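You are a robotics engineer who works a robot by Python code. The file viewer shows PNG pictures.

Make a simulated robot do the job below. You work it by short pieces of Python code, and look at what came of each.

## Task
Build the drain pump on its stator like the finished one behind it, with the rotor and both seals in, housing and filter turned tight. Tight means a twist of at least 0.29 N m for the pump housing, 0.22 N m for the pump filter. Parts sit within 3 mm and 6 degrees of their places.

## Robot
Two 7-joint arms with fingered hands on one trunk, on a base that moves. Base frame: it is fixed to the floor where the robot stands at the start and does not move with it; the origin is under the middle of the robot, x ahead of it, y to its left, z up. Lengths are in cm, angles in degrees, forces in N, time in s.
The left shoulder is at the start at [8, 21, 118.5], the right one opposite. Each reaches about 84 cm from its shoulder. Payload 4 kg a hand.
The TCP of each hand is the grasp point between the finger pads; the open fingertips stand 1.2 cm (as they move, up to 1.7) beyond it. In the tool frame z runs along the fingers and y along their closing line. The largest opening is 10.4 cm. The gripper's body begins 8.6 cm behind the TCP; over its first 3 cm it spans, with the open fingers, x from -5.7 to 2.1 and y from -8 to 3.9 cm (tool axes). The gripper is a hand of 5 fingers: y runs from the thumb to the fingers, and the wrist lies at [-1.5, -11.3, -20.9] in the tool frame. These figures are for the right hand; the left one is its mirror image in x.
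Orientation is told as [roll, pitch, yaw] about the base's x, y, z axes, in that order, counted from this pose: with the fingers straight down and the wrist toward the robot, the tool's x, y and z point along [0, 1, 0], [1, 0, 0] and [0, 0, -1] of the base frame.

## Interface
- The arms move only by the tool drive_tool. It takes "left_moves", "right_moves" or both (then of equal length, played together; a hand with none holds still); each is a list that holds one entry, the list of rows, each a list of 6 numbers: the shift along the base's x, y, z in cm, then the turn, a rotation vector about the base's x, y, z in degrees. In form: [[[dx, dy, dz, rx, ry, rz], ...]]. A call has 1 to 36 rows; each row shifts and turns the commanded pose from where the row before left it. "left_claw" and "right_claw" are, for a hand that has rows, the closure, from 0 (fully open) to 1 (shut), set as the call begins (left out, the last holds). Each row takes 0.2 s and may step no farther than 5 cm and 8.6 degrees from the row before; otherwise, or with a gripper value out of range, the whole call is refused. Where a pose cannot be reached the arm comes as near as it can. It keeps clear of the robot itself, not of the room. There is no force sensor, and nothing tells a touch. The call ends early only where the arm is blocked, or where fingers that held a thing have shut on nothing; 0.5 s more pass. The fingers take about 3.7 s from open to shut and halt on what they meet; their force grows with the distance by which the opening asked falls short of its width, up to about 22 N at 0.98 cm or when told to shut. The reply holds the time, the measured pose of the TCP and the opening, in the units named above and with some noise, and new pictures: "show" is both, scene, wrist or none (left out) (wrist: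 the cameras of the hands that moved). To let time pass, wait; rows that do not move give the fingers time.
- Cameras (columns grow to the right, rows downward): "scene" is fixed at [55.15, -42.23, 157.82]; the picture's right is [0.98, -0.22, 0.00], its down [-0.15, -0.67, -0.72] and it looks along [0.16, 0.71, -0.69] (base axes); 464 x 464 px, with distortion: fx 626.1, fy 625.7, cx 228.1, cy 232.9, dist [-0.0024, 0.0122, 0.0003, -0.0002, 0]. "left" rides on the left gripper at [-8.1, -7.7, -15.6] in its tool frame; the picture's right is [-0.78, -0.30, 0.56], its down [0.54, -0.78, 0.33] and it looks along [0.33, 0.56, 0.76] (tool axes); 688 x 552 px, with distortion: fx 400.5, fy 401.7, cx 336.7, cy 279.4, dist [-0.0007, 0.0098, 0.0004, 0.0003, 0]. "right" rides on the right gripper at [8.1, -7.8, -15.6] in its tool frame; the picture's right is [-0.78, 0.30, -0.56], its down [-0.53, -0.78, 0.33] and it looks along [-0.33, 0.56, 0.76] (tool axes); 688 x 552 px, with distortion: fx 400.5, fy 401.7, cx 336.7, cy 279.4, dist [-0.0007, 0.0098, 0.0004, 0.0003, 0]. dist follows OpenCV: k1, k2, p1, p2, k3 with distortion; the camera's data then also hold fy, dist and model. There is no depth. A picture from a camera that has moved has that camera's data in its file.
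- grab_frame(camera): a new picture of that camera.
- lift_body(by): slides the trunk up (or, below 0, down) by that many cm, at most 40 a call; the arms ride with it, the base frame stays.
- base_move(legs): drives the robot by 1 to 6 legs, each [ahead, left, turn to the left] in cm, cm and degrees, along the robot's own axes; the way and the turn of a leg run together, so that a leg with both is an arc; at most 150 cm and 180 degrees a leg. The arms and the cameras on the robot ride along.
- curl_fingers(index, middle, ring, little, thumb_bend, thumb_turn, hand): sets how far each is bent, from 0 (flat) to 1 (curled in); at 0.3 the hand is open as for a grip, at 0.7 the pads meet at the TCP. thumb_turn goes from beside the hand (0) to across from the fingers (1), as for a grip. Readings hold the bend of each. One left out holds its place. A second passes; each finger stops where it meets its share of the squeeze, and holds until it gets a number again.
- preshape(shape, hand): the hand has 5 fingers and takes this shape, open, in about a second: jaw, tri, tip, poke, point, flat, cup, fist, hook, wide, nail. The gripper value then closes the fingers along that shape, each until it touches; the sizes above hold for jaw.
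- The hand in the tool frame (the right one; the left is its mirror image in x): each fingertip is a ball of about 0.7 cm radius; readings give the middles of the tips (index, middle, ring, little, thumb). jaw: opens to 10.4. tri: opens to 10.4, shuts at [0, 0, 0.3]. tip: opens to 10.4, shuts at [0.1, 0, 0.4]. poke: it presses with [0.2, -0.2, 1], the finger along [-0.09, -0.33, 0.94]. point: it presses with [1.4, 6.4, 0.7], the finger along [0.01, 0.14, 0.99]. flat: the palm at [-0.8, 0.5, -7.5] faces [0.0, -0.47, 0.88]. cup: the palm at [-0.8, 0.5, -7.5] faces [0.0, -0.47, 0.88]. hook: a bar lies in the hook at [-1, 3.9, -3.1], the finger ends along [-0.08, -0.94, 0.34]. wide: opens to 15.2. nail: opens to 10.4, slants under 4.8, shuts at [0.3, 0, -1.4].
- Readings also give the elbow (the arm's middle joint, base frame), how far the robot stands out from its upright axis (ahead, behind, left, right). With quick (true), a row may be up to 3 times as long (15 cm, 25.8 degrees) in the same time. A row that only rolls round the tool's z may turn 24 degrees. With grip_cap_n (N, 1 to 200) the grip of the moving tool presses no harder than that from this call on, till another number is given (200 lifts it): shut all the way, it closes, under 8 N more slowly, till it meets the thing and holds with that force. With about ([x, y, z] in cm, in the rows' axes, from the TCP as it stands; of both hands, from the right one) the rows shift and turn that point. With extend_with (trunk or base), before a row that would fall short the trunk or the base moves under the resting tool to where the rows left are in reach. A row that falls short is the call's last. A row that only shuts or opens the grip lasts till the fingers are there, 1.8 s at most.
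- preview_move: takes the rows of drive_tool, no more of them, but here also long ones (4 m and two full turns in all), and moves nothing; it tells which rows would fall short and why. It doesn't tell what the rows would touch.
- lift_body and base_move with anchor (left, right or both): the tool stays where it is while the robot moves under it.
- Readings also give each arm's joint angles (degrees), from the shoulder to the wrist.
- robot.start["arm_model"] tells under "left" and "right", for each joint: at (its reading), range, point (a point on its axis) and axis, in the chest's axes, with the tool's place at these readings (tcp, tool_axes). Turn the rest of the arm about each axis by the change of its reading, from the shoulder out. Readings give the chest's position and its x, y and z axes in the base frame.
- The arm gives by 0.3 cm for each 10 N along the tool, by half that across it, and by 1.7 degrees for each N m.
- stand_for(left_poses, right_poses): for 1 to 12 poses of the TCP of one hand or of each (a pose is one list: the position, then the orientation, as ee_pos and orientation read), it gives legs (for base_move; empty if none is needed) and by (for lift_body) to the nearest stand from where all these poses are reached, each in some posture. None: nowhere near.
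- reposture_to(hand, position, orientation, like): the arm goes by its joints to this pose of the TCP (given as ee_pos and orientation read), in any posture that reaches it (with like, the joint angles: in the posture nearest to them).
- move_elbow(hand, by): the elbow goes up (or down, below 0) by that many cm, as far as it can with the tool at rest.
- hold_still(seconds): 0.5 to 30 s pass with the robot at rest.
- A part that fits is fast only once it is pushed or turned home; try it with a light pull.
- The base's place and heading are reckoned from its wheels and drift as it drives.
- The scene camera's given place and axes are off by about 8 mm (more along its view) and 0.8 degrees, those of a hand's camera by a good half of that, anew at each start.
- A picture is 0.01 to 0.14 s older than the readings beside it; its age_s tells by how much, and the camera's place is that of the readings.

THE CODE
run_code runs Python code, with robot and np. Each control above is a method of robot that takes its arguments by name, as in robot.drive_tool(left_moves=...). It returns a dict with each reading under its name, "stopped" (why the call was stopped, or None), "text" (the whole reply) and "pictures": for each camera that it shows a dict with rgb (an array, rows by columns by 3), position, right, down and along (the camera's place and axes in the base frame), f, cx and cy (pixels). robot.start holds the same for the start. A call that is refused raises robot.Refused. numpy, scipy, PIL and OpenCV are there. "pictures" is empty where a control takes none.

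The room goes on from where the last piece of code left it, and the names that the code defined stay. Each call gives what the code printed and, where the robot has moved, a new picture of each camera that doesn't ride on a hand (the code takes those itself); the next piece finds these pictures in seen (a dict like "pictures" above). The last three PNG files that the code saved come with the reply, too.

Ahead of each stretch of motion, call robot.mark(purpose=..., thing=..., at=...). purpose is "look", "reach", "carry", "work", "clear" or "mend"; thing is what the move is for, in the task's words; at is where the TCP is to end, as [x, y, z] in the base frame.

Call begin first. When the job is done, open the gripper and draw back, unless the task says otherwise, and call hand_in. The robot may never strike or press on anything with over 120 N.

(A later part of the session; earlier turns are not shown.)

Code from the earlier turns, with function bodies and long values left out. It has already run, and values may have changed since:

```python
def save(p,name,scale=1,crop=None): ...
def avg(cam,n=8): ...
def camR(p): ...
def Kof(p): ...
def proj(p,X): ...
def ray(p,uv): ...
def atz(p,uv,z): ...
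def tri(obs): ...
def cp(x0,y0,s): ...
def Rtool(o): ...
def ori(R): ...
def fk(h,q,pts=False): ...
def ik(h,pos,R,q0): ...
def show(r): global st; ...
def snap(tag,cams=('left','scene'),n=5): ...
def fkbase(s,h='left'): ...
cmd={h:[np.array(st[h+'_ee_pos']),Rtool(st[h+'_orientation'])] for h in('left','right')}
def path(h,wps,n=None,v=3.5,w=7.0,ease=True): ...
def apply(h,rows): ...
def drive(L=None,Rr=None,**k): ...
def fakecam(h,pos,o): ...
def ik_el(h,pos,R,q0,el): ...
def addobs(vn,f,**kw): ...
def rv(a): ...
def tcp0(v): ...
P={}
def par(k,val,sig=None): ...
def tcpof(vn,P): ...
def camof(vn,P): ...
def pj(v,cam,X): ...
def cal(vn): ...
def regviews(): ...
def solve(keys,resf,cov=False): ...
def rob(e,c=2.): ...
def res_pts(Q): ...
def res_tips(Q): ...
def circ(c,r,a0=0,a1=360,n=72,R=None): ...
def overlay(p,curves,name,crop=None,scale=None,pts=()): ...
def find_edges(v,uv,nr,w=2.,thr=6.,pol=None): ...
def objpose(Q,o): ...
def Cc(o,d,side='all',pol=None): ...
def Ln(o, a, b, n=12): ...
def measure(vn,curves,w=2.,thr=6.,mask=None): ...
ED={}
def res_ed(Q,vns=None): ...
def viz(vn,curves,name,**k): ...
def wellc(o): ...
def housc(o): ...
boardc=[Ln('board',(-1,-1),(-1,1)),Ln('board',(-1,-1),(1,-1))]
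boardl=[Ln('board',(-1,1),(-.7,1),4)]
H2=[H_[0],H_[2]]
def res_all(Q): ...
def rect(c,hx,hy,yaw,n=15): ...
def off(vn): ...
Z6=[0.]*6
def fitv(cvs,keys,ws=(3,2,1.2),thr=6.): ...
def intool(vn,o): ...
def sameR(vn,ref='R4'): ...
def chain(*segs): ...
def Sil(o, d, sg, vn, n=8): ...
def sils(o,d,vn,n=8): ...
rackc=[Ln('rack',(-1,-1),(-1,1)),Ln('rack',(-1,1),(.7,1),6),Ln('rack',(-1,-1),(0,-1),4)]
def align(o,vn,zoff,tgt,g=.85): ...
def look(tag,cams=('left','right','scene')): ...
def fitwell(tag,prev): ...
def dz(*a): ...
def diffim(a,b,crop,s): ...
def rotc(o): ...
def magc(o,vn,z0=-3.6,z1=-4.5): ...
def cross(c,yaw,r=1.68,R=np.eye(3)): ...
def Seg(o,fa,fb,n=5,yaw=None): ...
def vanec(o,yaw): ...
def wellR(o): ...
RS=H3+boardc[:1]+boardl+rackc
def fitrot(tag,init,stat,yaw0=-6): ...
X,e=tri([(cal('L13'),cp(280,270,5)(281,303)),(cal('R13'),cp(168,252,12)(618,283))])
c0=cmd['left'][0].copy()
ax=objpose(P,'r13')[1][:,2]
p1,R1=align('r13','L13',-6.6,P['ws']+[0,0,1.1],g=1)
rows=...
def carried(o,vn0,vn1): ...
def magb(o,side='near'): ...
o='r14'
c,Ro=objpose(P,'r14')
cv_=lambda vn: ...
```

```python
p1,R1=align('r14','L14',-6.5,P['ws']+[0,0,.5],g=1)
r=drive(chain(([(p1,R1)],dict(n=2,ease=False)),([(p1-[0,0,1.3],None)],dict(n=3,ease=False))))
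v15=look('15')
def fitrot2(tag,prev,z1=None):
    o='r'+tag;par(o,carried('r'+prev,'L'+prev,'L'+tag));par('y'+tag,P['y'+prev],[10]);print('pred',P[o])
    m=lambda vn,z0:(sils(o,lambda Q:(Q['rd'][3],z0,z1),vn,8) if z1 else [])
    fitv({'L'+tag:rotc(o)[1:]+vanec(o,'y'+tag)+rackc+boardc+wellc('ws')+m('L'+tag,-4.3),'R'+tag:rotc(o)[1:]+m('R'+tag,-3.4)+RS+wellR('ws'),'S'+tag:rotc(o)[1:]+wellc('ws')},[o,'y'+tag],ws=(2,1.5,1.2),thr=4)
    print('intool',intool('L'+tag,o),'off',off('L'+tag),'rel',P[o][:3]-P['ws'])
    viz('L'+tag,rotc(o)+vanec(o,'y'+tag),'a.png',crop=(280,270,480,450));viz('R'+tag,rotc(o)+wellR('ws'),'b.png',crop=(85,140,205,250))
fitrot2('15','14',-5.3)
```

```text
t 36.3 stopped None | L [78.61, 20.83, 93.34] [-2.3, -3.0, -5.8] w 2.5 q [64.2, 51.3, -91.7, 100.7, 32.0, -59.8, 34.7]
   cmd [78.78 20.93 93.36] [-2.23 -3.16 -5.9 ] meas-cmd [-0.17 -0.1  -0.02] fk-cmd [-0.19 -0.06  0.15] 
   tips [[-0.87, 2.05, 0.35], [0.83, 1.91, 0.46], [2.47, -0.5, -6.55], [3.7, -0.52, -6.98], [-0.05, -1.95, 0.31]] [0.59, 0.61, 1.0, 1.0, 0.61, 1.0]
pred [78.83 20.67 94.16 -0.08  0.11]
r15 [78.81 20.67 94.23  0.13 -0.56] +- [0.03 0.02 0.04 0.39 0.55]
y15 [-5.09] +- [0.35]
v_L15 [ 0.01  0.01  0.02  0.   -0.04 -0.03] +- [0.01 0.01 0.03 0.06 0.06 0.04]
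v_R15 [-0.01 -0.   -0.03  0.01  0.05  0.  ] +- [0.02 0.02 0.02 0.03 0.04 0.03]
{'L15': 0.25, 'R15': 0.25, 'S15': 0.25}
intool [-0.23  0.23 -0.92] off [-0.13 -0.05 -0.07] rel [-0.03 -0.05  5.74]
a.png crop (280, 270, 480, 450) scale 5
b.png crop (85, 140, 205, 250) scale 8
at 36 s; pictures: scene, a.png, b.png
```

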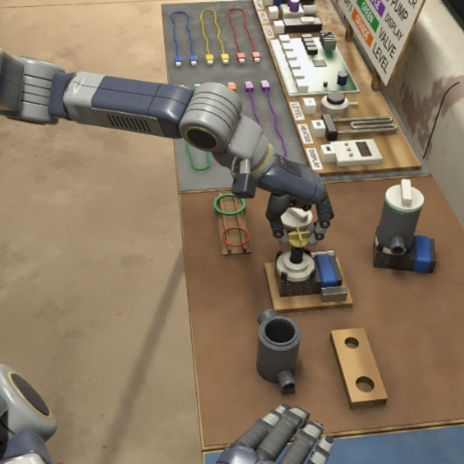

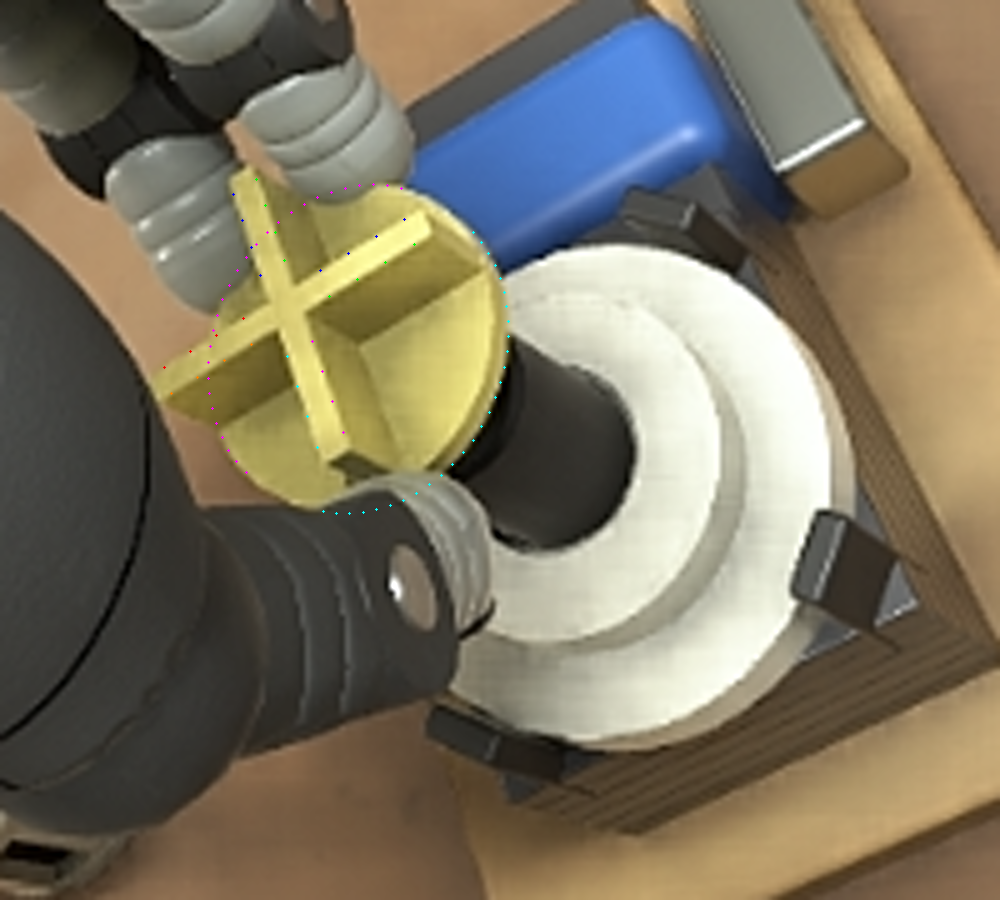

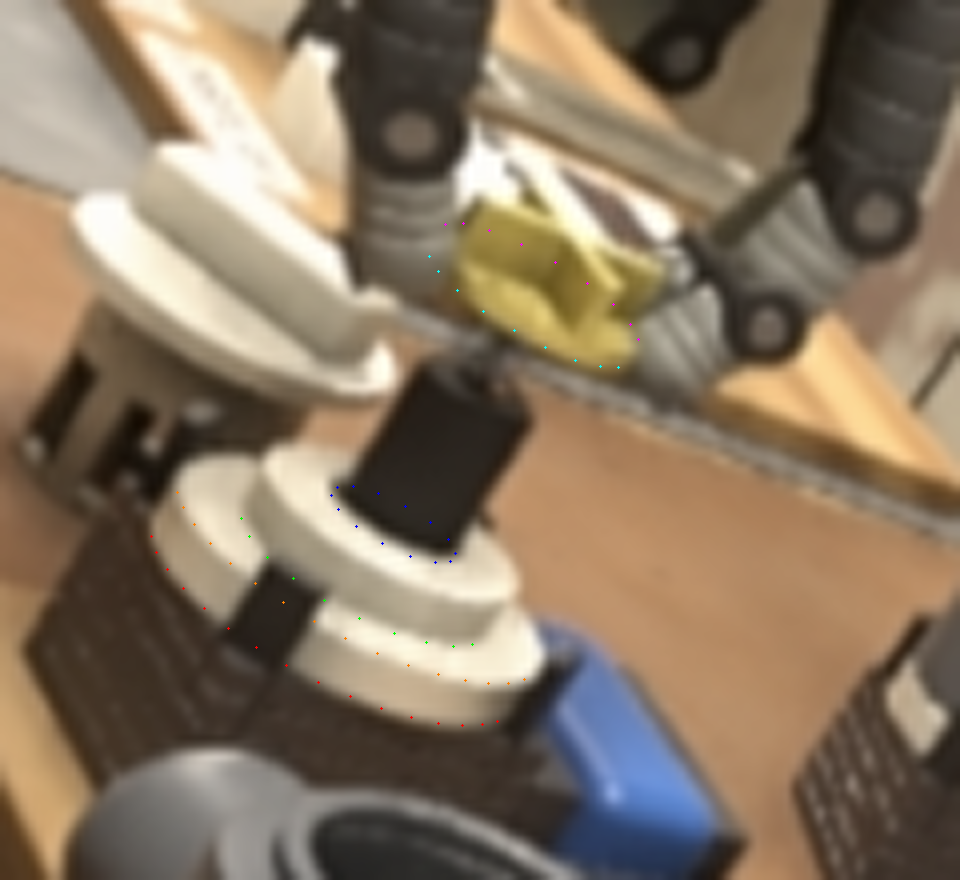

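```python
rows=dz(-.7,-1,-1,-.7,-.45);rows[0][:2]=[.02,.03]
r=drive(rows)
v16=look('16');fitrot2('16','15')
```

```text
t 37.5 stopped None | L [78.73, 20.83, 89.67] [-2.3, -3.3, -5.9] w 2.66 q [65.5, 47.9, -95.5, 96.9, 28.2, -54.4, 34.5]
   cmd [78.8  20.96 89.51] [-2.23 -3.16 -5.9 ] meas-cmd [-0.07 -0.13  0.16] fk-cmd [-0.23 -0.19  0.41] 
   tips [[-0.87, 2.05, 0.35], [0.97, 1.92, 0.3], [2.59, -0.33, -6.57], [3.7, -0.52, -6.98], [-0.05, -1.95, 0.31]] [0.59, 0.61, 1.0, 1.0, 0.6, 1.0]
pred [78.81 20.56 90.59  0.1  -0.78]
r16 [78.78 20.63 90.61  1.09 -1.36] +- [0.03 0.02 0.05 0.79 1.12]
y16 [-5.79] +- [0.5]
v_L16 [-0.04  0.07 -0.04  0.   -0.05  0.02] +- [0.01 0.01 0.02 0.06 0.06 0.04]
v_R16 [-0.01  0.   -0.03  0.02  0.05  0.01] +- [0.02 0.02 0.02 0.03 0.04 0.04]
{'L16': 0.27, 'R16': 0.26, 'S16': 0.34}
intool [-0.24  0.24 -0.97] off [-0.18 -0.11  0.11] rel [-0.06 -0.09  2.13]
a.png crop (280, 270, 480, 450) scale 5
b.png crop (85, 140, 205, 250) scale 8
at 37 s; pictures: scene, a.png, b.png
```

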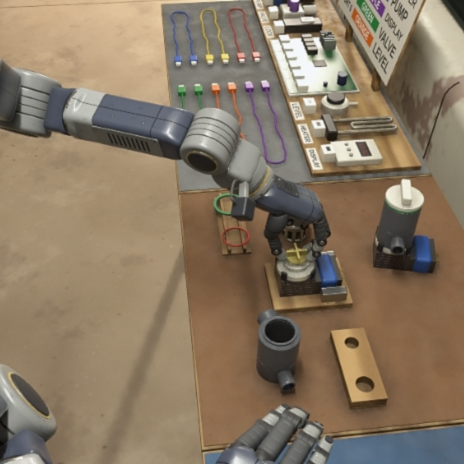

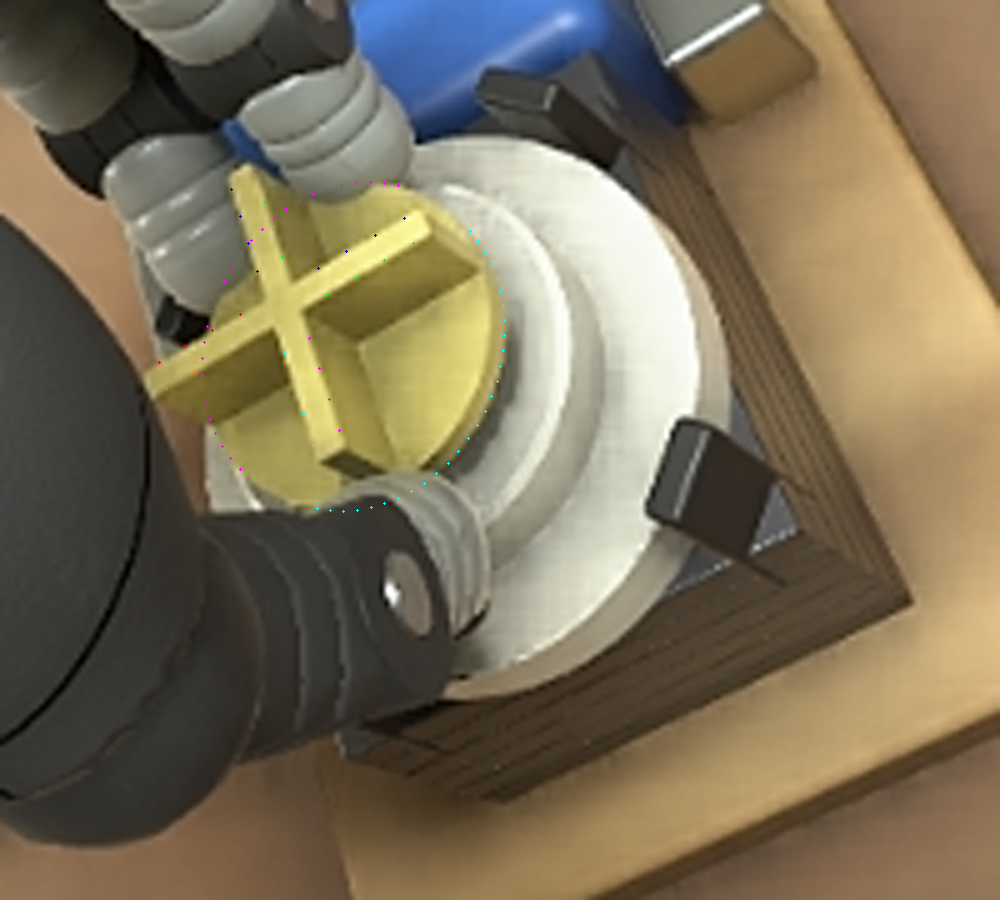

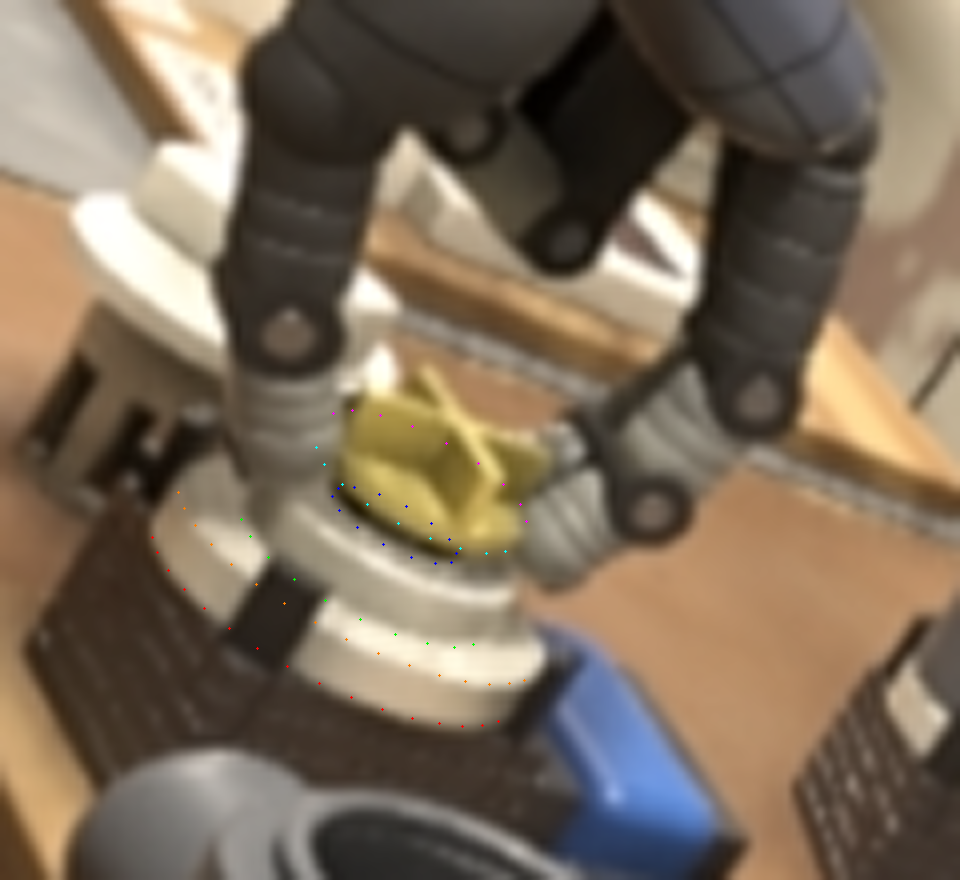

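```python
robot.mark(purpose='clear',thing='rotor',at=[78.6,21,92.5])
r=drive([Z6]+chain(([(cmd['left'][0]+[0,0,3.2],[0,0,-6])],dict(n=3))),left_claw=.36)
v17=look('17')
o='r17';par(o,np.r_[P['ws'][:2],P['ws'][2]+1.8,0,0]);par('y17',[-5])
def Tor(o,d,s,vn,side='all'):
    base=Cc(o,lambda Q:(d(Q)[0],0),side)
    def fn(Q,t):
        X=base['fn'](Q,t);T=base['fn'](Q,t+1e-3)-X;N=np.cross(T,camof(vn,P)[0]-X);N/=np.linalg.norm(N,axis=1)[:,None];return X+s*d(Q)[1]*N
    return dict(fn=fn,ts=base['ts'],pol=None,name=o)
def ringc(o,k,vn,side='all'):
    col=np.array([.5,-.5,0]) if k=='redd' else np.array([-.5,.5,0]);out=[]
    for s in(1,-1):
        c=Tor(o,lambda Q:Q[k],s,vn,side);c['pol']=-s*col;out.append(c)
    return out
par('red',P['p_red']);par('redd',[2.15,.17]);par('green',P['p_green']);par('grd',[2.6,.25])
for w in(2.5,1.5):
    for vn in('L0','L1','L2','L3','S0','R4','L6'):
        ED[vn]=[e for e in ED[vn] if e[0]['name'] not in('red','green')]+measure(vn,ringc('red','redd',vn)+ringc('green','grd',vn),w,3)
    sd=solve(['red','redd','green','grd'],lambda Q:res_ed(Q,['L0','L1','L2','L3','S0','R4','L6']),True)
for k in sd:print(k,P[k],sd[k])
viz('L17',rotc(o)+vanec(o,'y17'),'a.png',crop=(280,270,480,450));viz('R17',rotc(o)+vanec(o,'y17')+wellR('ws'),'b.png',crop=(85,140,205,250))
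viz('L2',ringc('red','redd','L2')+ringc('green','grd','L2'),'c.png');
```

```text
t 39.8 stopped None | L [78.68, 20.85, 92.67] [-0.2, -0.1, -5.9] w 6.66 q [60.8, 52.4, -90.9, 99.0, 32.3, -63.1, 35.2]
   cmd [78.8  20.96 92.71] [-0.  0. -6.] meas-cmd [-0.12 -0.11 -0.04] fk-cmd [-0.23 -0.21  0.2 ] 
   tips [[-0.94, 3.95, 0.35], [0.9, 4.12, 0.33], [2.53, -0.64, -5.68], [3.59, -0.74, -6.23], [-0.03, -4.12, 0.31]] [0.45, 0.44, 0.95, 0.96, 0.44, 0.99]
red [72.2  32.79 83.49] [0.01 0.01 0.01]
redd [2.21 0.19] [0.01 0.  ]
green [72.99 41.22 83.61] [0.01 0.01 0.02]
grd [2.63 0.27] [0.01 0.01]
a.png crop (280, 270, 480, 450) scale 5
b.png crop (85, 140, 205, 250) scale 8
c.png crop (422, 403, 560, 499) scale 7
at 40 s; pictures: scene, a.png, b.png, c.png
```

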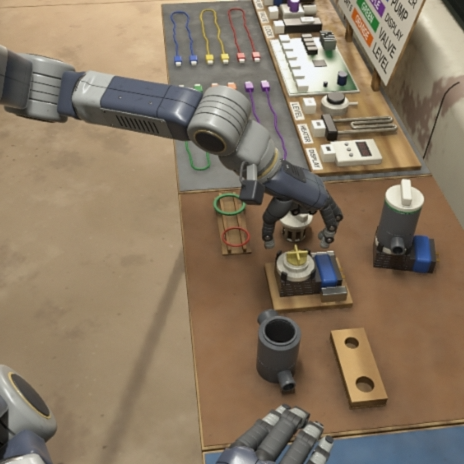

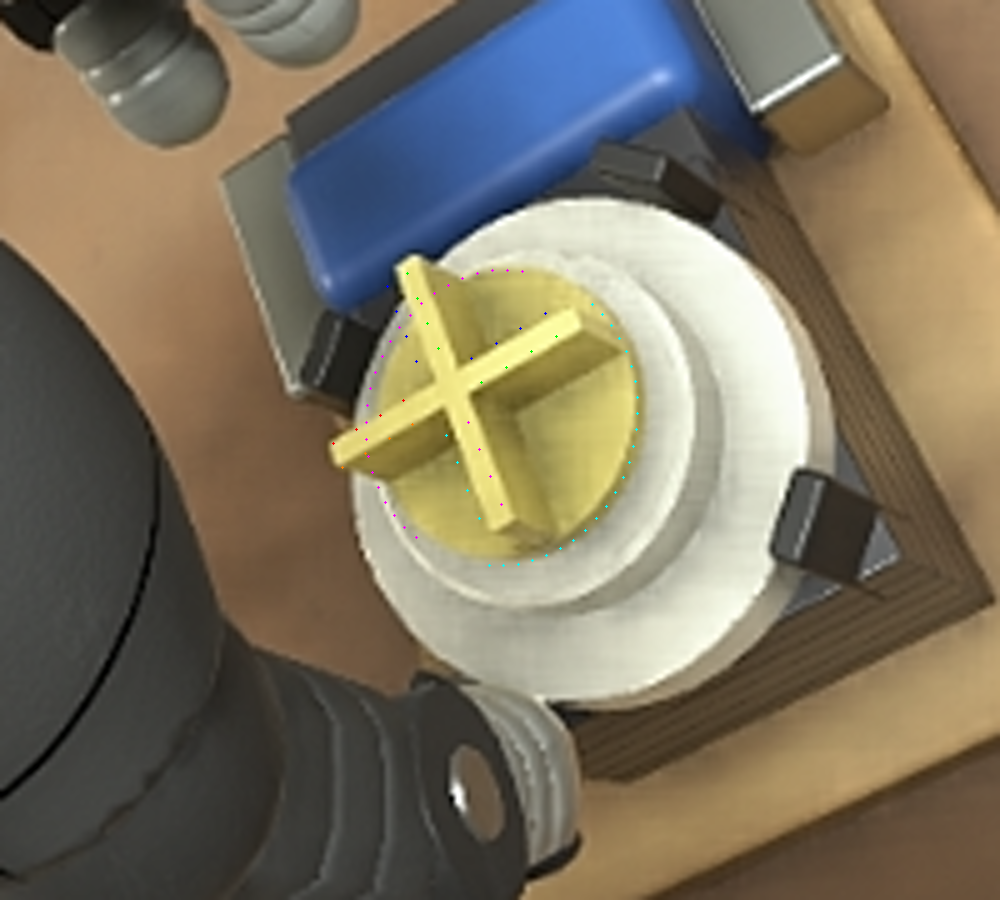

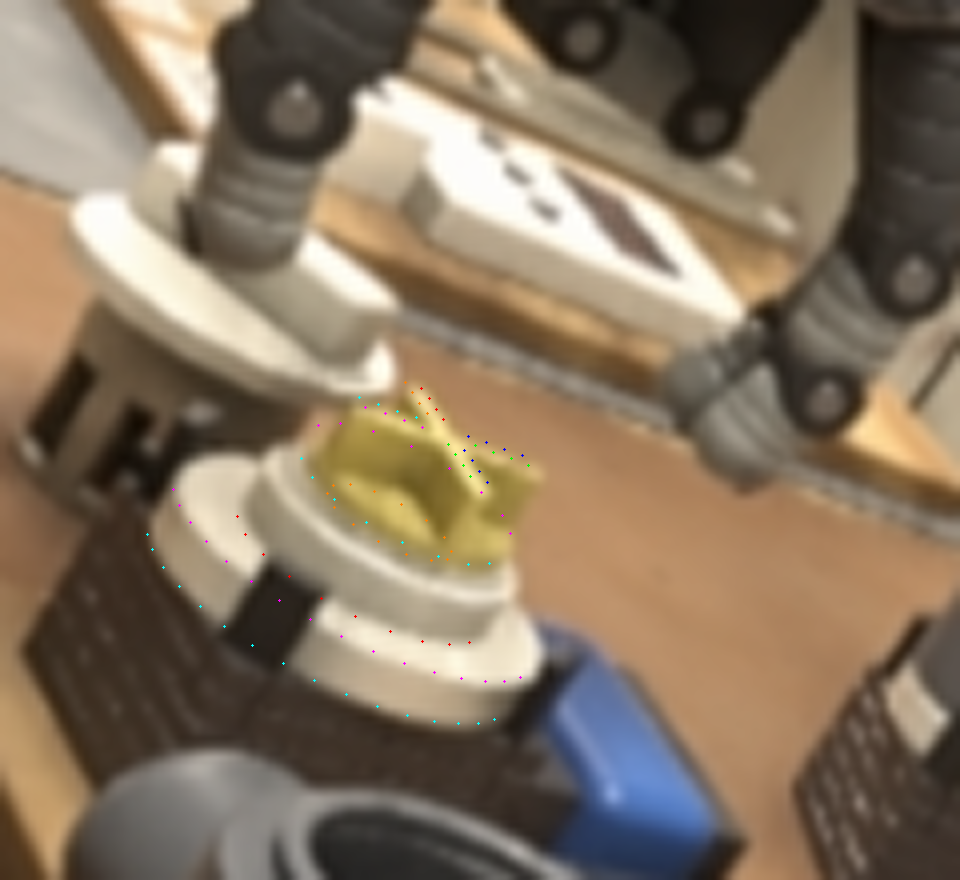

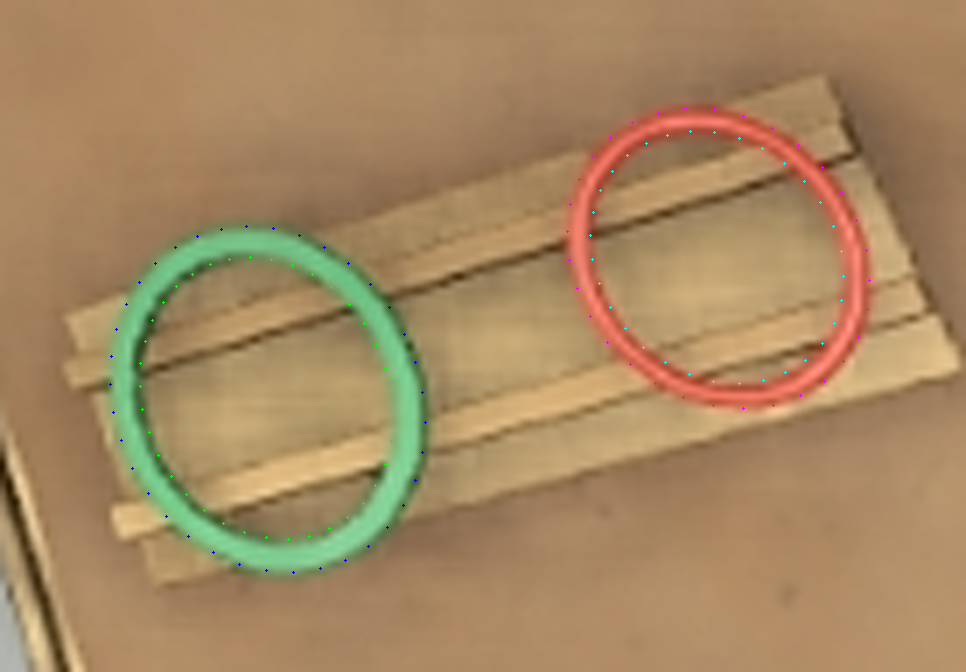

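```python
X,e=tri([(cal('L17'),cp(280,270,5)(455,389)),(cal('R17'),cp(85,140,8)(447,440))]);print(X,e)
P['r17'][:3]=X
fitv({'L17':rotc('r17')+vanec('r17','y17')+rackc+boardc+wellc('ws')[1:],'R17':rotc('r17')[1:]+RS+wellR('ws')[1:],'S17':rotc('r17')[1:]+wellc('ws')[1:]},['r17','y17','ws'])
print('rotor over well',P['r17'][:3]-P['ws'],'well',P['ws']-P['stat'])
robot.mark(purpose='reach',thing='red seal',at=[72.1,32.9,84.1])
c0=cmd['left'][0].copy();tg=np.r_[P['red'][:2]+[-.1,.1],87]-[-.13,-.05,-.05]
r=drive(path('left',[(c0+[-5,5,0],None),(tg+[0,-1.5,4.5],None),(tg,None)],v=3))
v18=look('18')
fitv({'L18':ringc('red','redd','L18')+boardc[:1]+boardl+wellc('ws')[1:]+H2,'S18':ringc('red','redd','S18')},[])
sd=solve(['red','redd','v_L18'],lambda Q:res_ed(Q,['L0','L1','L2','L3','S0','R4','L6','L18']),True);print(P['red'],P['redd'],sd,off('L18'))
save(v18['left'],'a.png',2);viz('L18',ringc('red','redd','L18')+boardc[:1]+boardl+wellc('ws')[1:]+H2,'b.png');
```

```text
[78.82 20.59 90.2 ] [[-0.0, -0.4], [-0.2, -0.1]]
r17 [78.9  20.71 90.16  0.19  0.06] +- [0.03 0.02 0.05 0.53 0.48]
y17 [-6.99] +- [0.4]
ws [78.87 20.73 88.46] +- [0.01 0.01 0.02]
v_L17 [ 0.03  0.07  0.01  0.02 -0.02 -0.05] +- [0.01 0.01 0.02 0.06 0.07 0.05]
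v_R17 [-0.01 -0.01 -0.03  0.02  0.04  0.01] +- [0.02 0.02 0.02 0.04 0.04 0.04]
{'L17': 0.19, 'R17': 0.24, 'S17': 0.25}
rotor over well [ 0.03 -0.02  1.7 ] well [0.02 0.03 1.77]
t 41.8 stopped None | L [72.0, 32.99, 87.08] [-0.3, -0.2, -5.9] w 6.66 q [90.4, 53.0, -106.1, 98.2, 42.5, -45.8, 13.9]
   cmd [72.23 32.94 87.05] [-0.  0. -6.] meas-cmd [-0.23  0.05  0.03] fk-cmd [-0.19 -0.19  0.12] 
   tips [[-0.94, 3.95, 0.35], [0.9, 4.12, 0.33], [2.53, -0.64, -5.68], [3.59, -0.74, -6.23], [-0.03, -4.12, 0.31]] [0.45, 0.44, 0.95, 0.96, 0.44, 0.99]
v_L18 [ 0.03 -0.08 -0.03  0.04 -0.01 -0.05] +- [0.01 0.01 0.01 0.05 0.06 0.04]
{'L18': 0.34, 'S18': 0.38}
[72.2  32.79 83.49] [2.22 0.18] {'red': array([0.01, 0.01, 0.01]), 'redd': array([0., 0.]), 'v_L18': array([0.01, 0.01, 0.01, 0.05, 0.06, 0.04])} [-0.15 -0.11 -0.09]
b.png crop (326, 0, 688, 414) scale 2
at 42 s; pictures: scene, a.png, b.png
```

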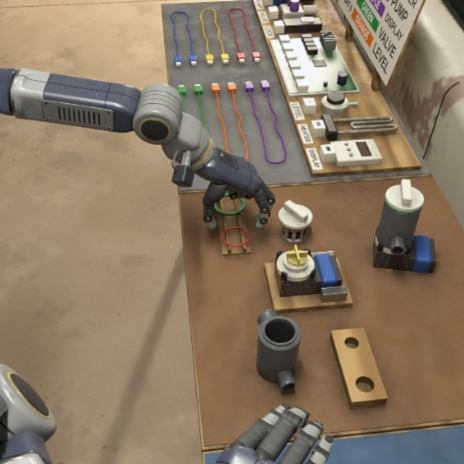

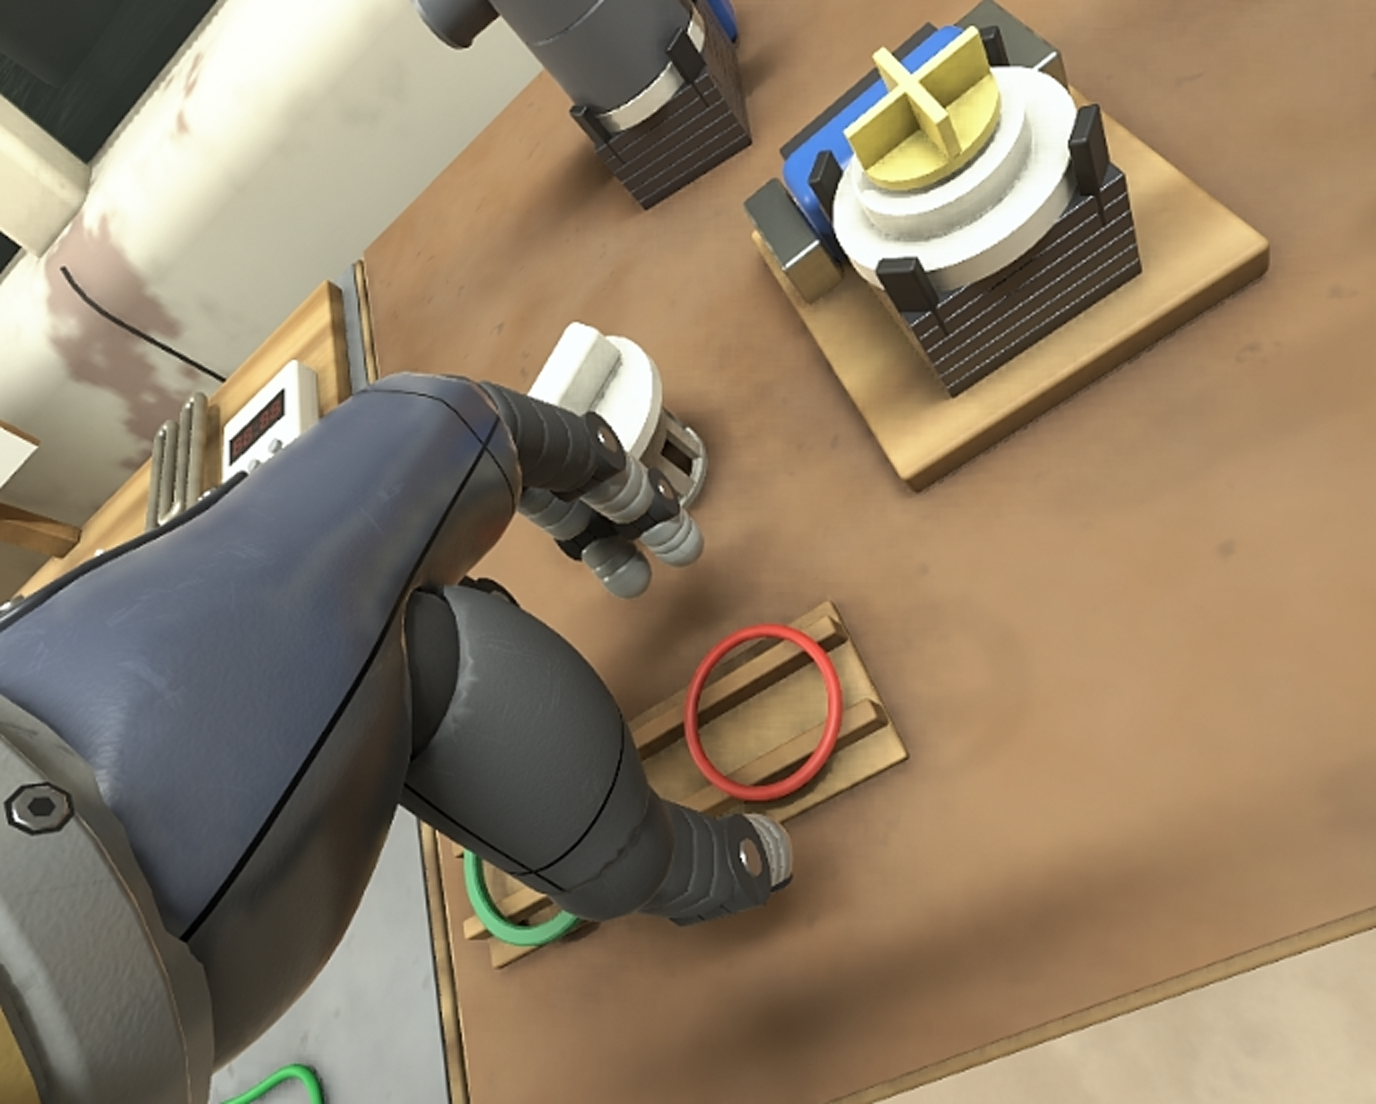

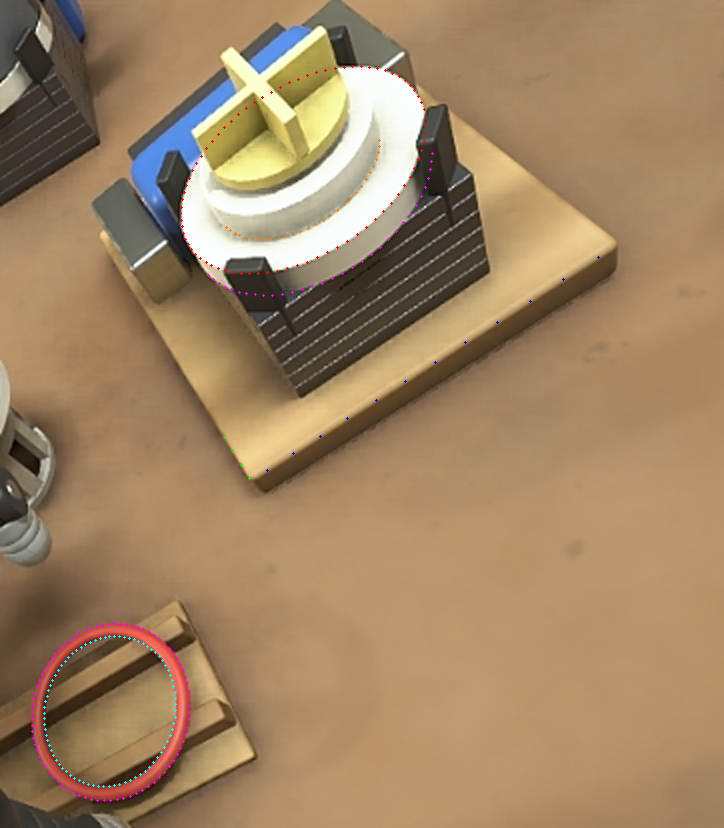

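```python
Rz=Rtool([0,0,-6])
tg=P['red']-Rz@[-.1,.1,.55]-off('L18')*[1,1,.8]
r=drive(path('left',[(tg,None)],n=4),left_claw=.42)
r=drive([Z6],left_claw=1,grip_cap_n=5)
v19=look('19')
par('g19',np.r_[P['red'],0,0])
fitv({'L19':ringc('g19','redd','L19')+boardc[:1]+boardl+wellc('ws')[1:],'S19':ringc('g19','redd','S19'),'R19':ringc('g19','redd','R19')+RS},['g19'],ws=(4,2,1.2),thr=3)
print(intool('L19','g19'),off('L19'))
viz('L19',ringc('g19','redd','L19'),'a.png',crop=(260,250,460,450));viz('R19',ringc('g19','redd','R19'),'b.png',crop=(0,110,110,210));
```

```text
t 43.0 stopped None | L [72.3, 33.02, 84.13] [-0.3, -0.1, -5.9] w 6.02 q [90.4, 50.4, -108.1, 93.8, 40.9, -42.0, 12.3]
   cmd [72.26 33.01 84.11] [-0.  0. -6.] meas-cmd [0.04 0.01 0.02] fk-cmd [-0.12 -0.07  0.16] 
   tips [[-0.92, 3.68, 0.38], [0.93, 3.67, 0.39], [2.51, -0.65, -5.49], [3.6, -0.8, -6.09], [-0.02, -3.76, 0.27]] [0.47, 0.47, 0.95, 0.96, 0.47, 1.0]
t 44.5 stopped None | L [72.29, 33.01, 84.18] [-0.3, -0.1, -5.8] w 4.2 q [90.4, 50.4, -108.1, 93.9, 40.8, -42.0, 12.4]
   cmd [72.26 33.01 84.11] [-0.  0. -6.] meas-cmd [ 0.03 -0.    0.07] fk-cmd [-0.23 -0.18  0.19] 
   tips [[-0.97, 2.76, 0.38], [0.93, 2.57, 0.33], [2.49, -0.67, -5.94], [3.59, -0.85, -6.56], [0.04, -3.0, 0.33]] [0.54, 0.55, 0.98, 0.99, 0.54, 1.0]
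g19 [72.13 32.73 83.55 -0.14 -1.37] +- [0.02 0.02 0.02 0.3  0.29]
v_L19 [-0.1  -0.04 -0.06  0.01 -0.03 -0.01] +- [0.02 0.01 0.02 0.06 0.06 0.06]
v_R19 [-0.02  0.   -0.03  0.02  0.04  0.01] +- [0.02 0.02 0.02 0.03 0.04 0.03]
{'L19': 0.28, 'S19': 0.4, 'R19': 0.26}
[-0.21  0.03  0.54] [-0.14 -0.07 -0.02]
a.png crop (260, 250, 460, 450) scale 5
b.png crop (0, 110, 110, 210) scale 9
at 44 s; pictures: scene, a.png, b.png
```

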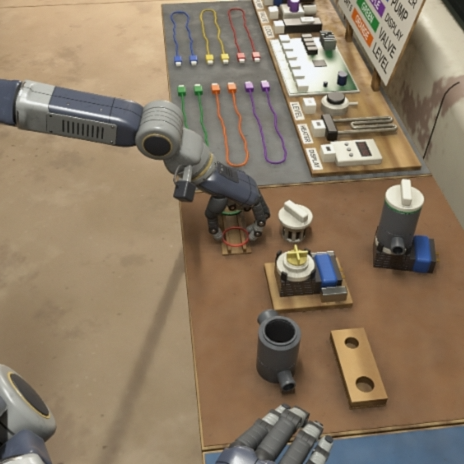

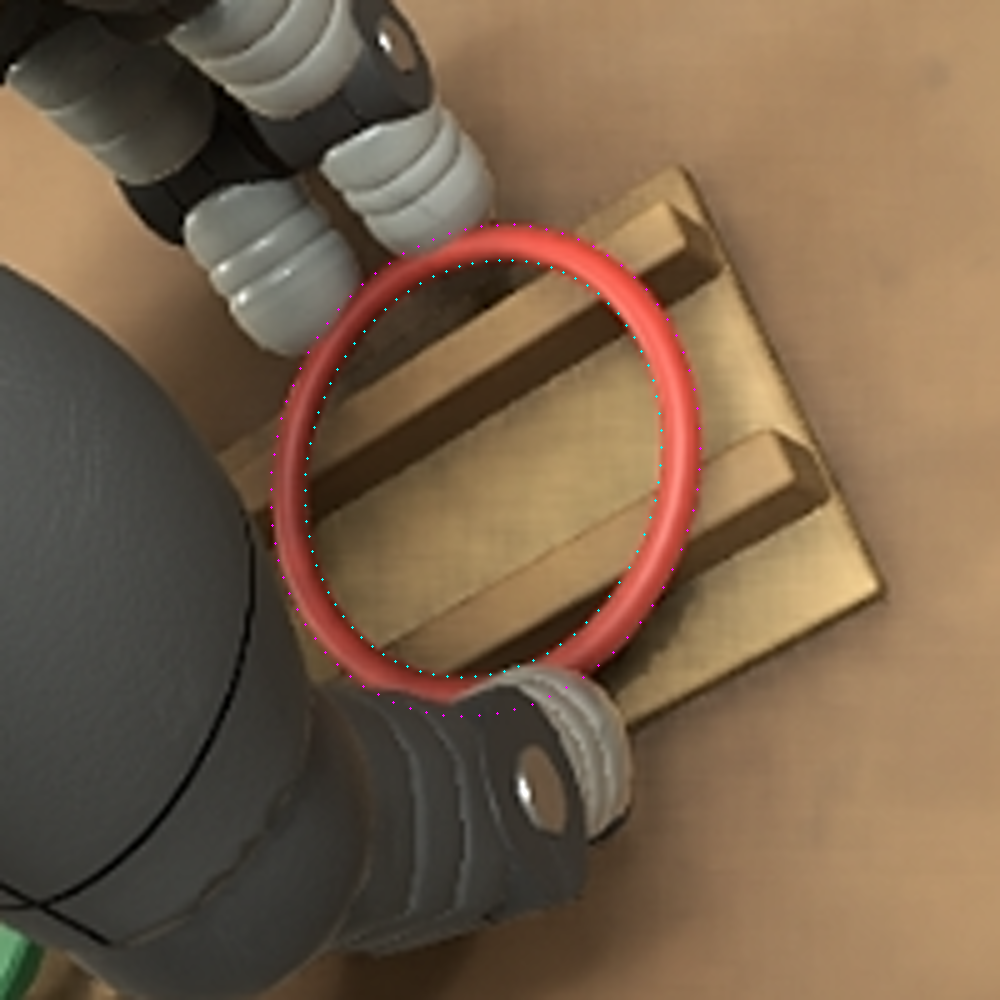

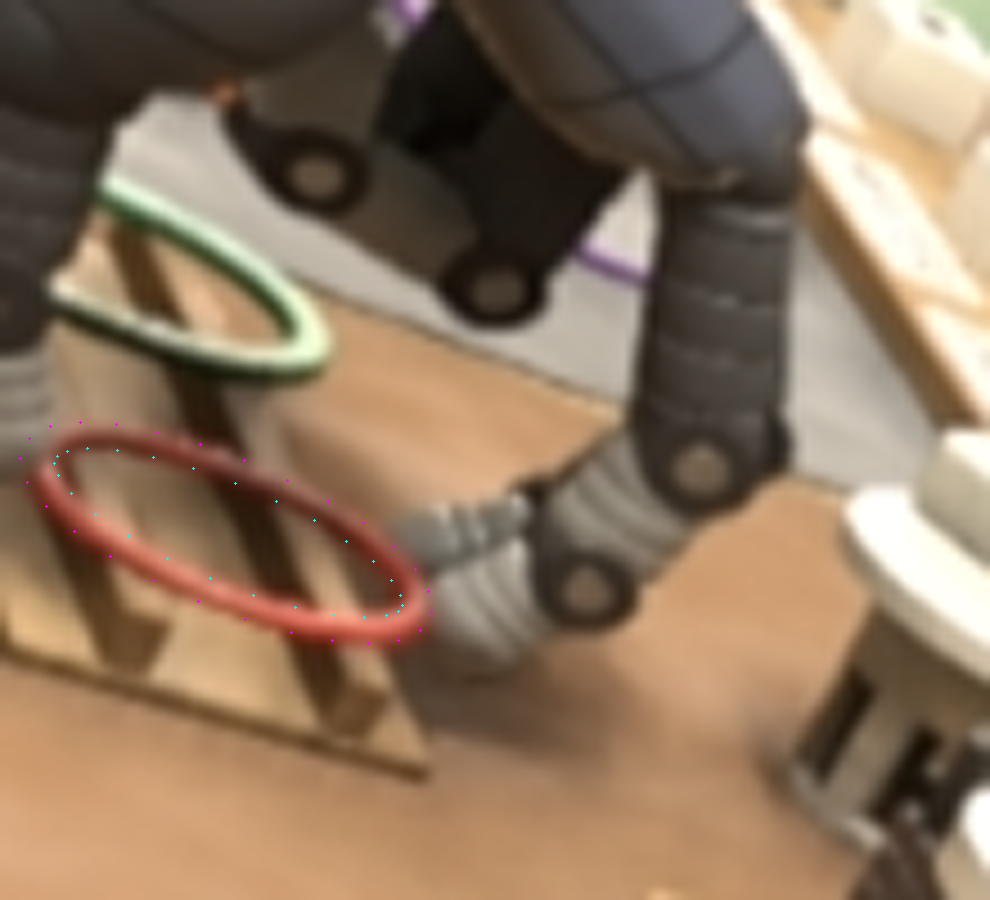

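```python
robot.mark(purpose='carry',thing='red seal onto the well',at=[78.85,20.9,88.7])
c0=cmd['left'][0].copy()
p1,R1=align('g19','L19',0,P['ws']+[0,0,2.3],g=.8)
rows=chain(([(c0+[0,0,1.6],None)],dict(n=2,ease=False)),([(c0+[.5,-1,6],None),(p1+[-4,7.5,1.2],R1),(p1+[-.3,.6,1.1],None)],dict(v=2.4,ease=False)),([(p1,None)],dict(n=2,ease=False)))
r=drive(rows)
v20=look('20')
def fitring(tag,prev,k,stL,stR,stS=(),crops=((270,260,470,450),(85,140,205,250)),ws=(4,2,1.2)):
    o='g'+tag;par(o,carried('g'+prev,'L'+prev,'L'+tag) if isinstance(prev,str) else prev);print('pred',P[o])
    fitv({'L'+tag:ringc(o,k,'L'+tag)+stL,'R'+tag:ringc(o,k,'R'+tag)+stR},[o],ws=ws,thr=3)
    print('intool',intool('L'+tag,o),'off',off('L'+tag))
    viz('L'+tag,ringc(o,k,'L'+tag)+stL,'a.png',crop=crops[0]);viz('R'+tag,ringc(o,k,'R'+tag)+stR,'b.png',crop=crops[1])
WL=rackc+boardc+wellc('ws')[1:]+vanec('r17','y17');WR=RS+wellR('ws')[2:]
fitring('20','19','redd',WL,WR);print(P['g20'][:3]-P['ws'])
```

```text
t 47.3 stopped None | L [78.82, 21.01, 91.18] [-0.2, 1.2, -5.9] w 4.11 q [60.0, 52.6, -92.1, 96.2, 32.9, -61.6, 35.2]
   cmd [79.   21.01 91.32] [ 0.   1.1 -6. ] meas-cmd [-0.18 -0.   -0.14] fk-cmd [-0.3  -0.07  0.1 ] 
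   tips [[-0.89, 2.75, 0.37], [0.9, 2.58, 0.4], [2.52, -0.58, -6.4], [3.62, -0.56, -6.88], [0.04, -3.0, 0.33]] [0.54, 0.55, 1.0, 1.0, 0.54, 1.0]
pred [78.79 20.77 90.65  0.02 -0.03]
g20 [78.78 20.76 90.58 -0.62 -0.49] +- [0.01 0.01 0.02 0.29 0.27]
v_L20 [ 0.03  0.    0.    0.02 -0.04 -0.  ] +- [0.01 0.01 0.02 0.05 0.06 0.04]
v_R20 [-0.01 -0.   -0.02  0.02  0.04  0.01] +- [0.02 0.02 0.02 0.03 0.04 0.03]
{'L20': 0.2, 'R20': 0.26}
intool [-0.23 -0.01  0.61] off [-0.18 -0.03 -0.13]
a.png crop (270, 260, 470, 450) scale 5
b.png crop (85, 140, 205, 250) scale 8
[-0.09  0.03  2.12]
at 47 s; pictures: scene, a.png, b.png
```

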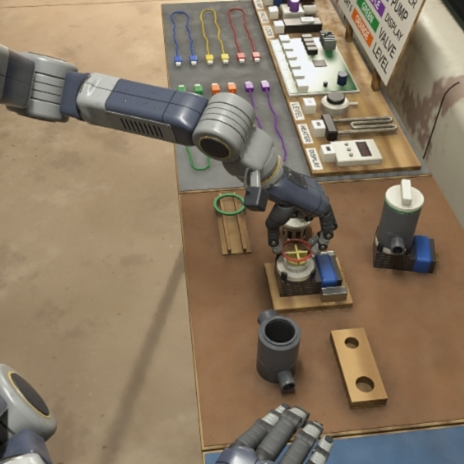

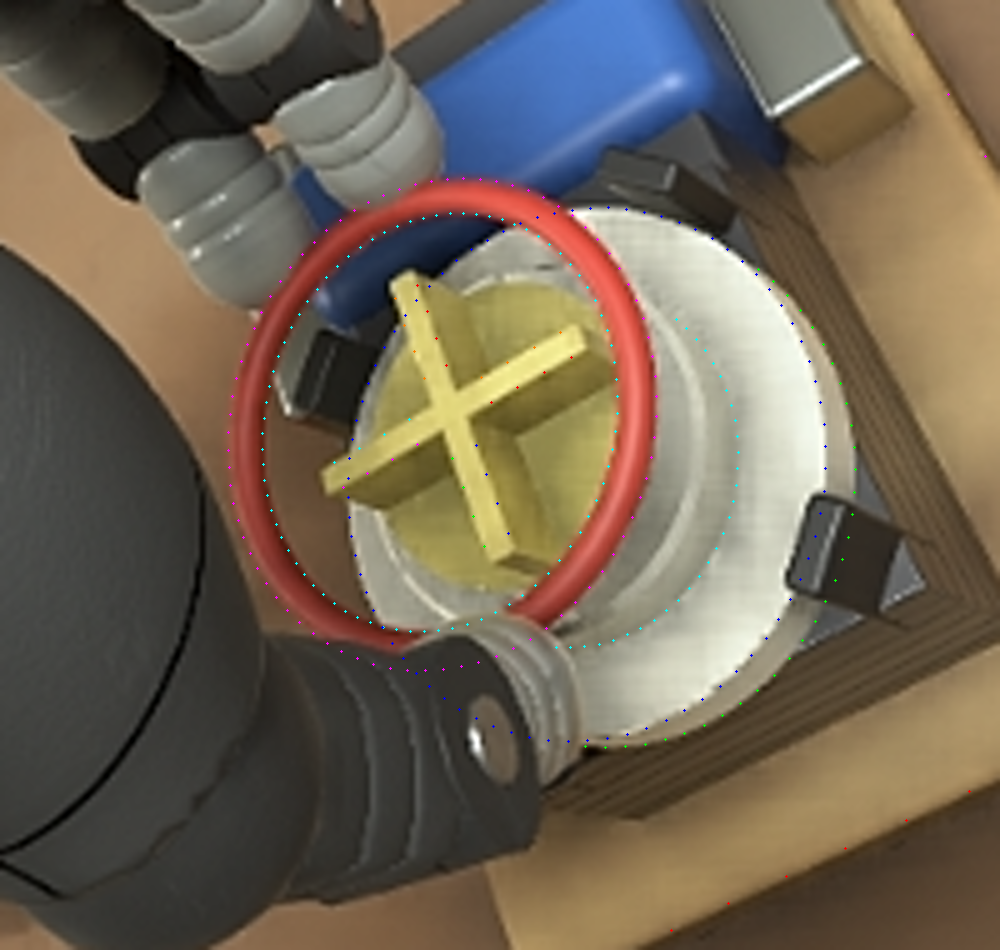

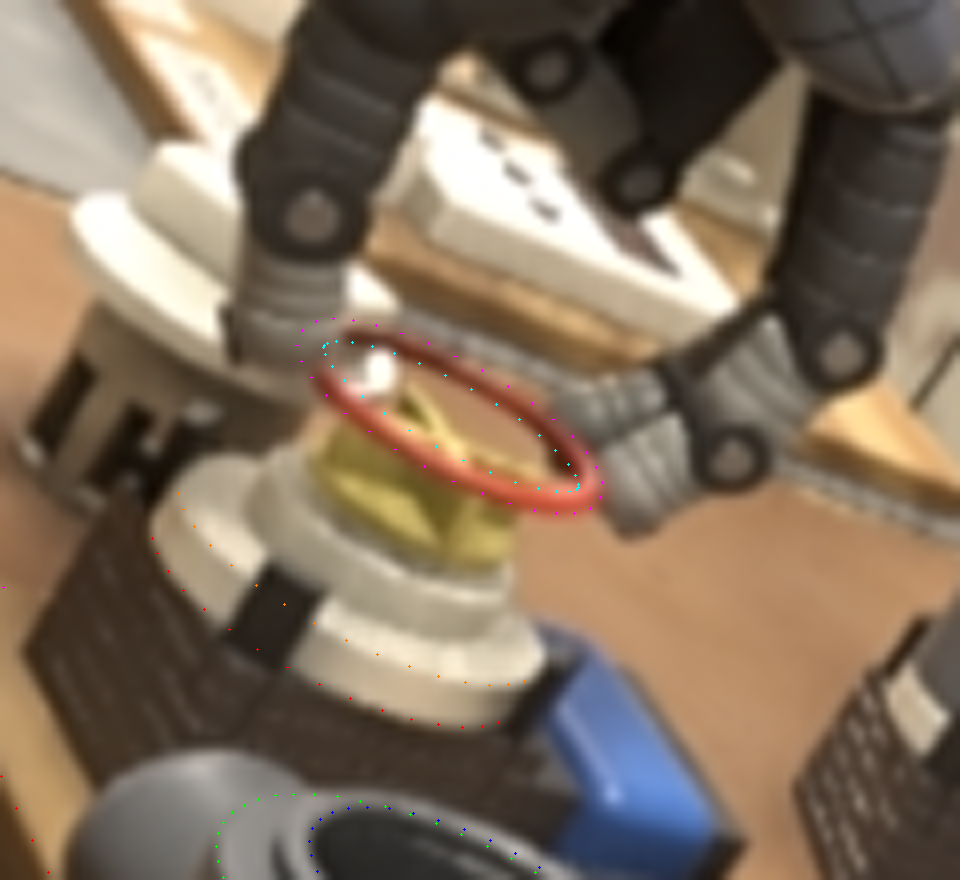

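```python
p1,R1=align('g20','L20',0,P['ws']+[-.01,0,.5],g=.7)
r=drive(chain(([(p1,R1)],dict(n=3,ease=False)),([(p1-[0,0,.85],None)],dict(n=3,ease=False))))
v21=look('21');fitring('21','20','redd',rackc+boardc+wellc('ws')[2:]+vanec('r17','y17'),WR);print(P['g21'][:3]-P['ws'])
```

```text
t 49.0 stopped None | L [78.94, 20.87, 88.97] [0.3, 1.6, -6.0] w 3.75 q [59.5, 50.5, -93.4, 93.2, 30.8, -59.2, 34.7]
   cmd [79.09 20.98 88.85] [ 0.4   1.49 -5.99] meas-cmd [-0.15 -0.11  0.12] fk-cmd [-0.24 -0.13  0.34] 
   tips [[-0.95, 2.6, 0.4], [0.87, 2.38, 0.4], [2.52, -0.58, -6.4], [3.62, -0.56, -6.88], [0.02, -2.68, 0.29]] [0.56, 0.57, 1.0, 1.0, 0.55, 1.0]
pred [78.87 20.61 88.32 -0.17 -0.07]
g21 [78.75 20.7  88.35  3.56 -9.79] +- [0.01 0.01 0.03 0.5  0.53]
v_L21 [ 0.07  0.08  0.01 -0.    0.05 -0.07] +- [0.01 0.01 0.02 0.06 0.06 0.04]
v_R21 [-0.01 -0.02 -0.03  0.02  0.04  0.01] +- [0.02 0.02 0.02 0.03 0.04 0.04]
{'L21': 0.23, 'R21': 0.28}
intool [-0.24 -0.2   0.6 ] off [-0.1  -0.07  0.09]
a.png crop (270, 260, 470, 450) scale 5
b.png crop (85, 140, 205, 250) scale 8
[-0.11 -0.03 -0.11]
at 49 s; pictures: scene, a.png, b.png
```

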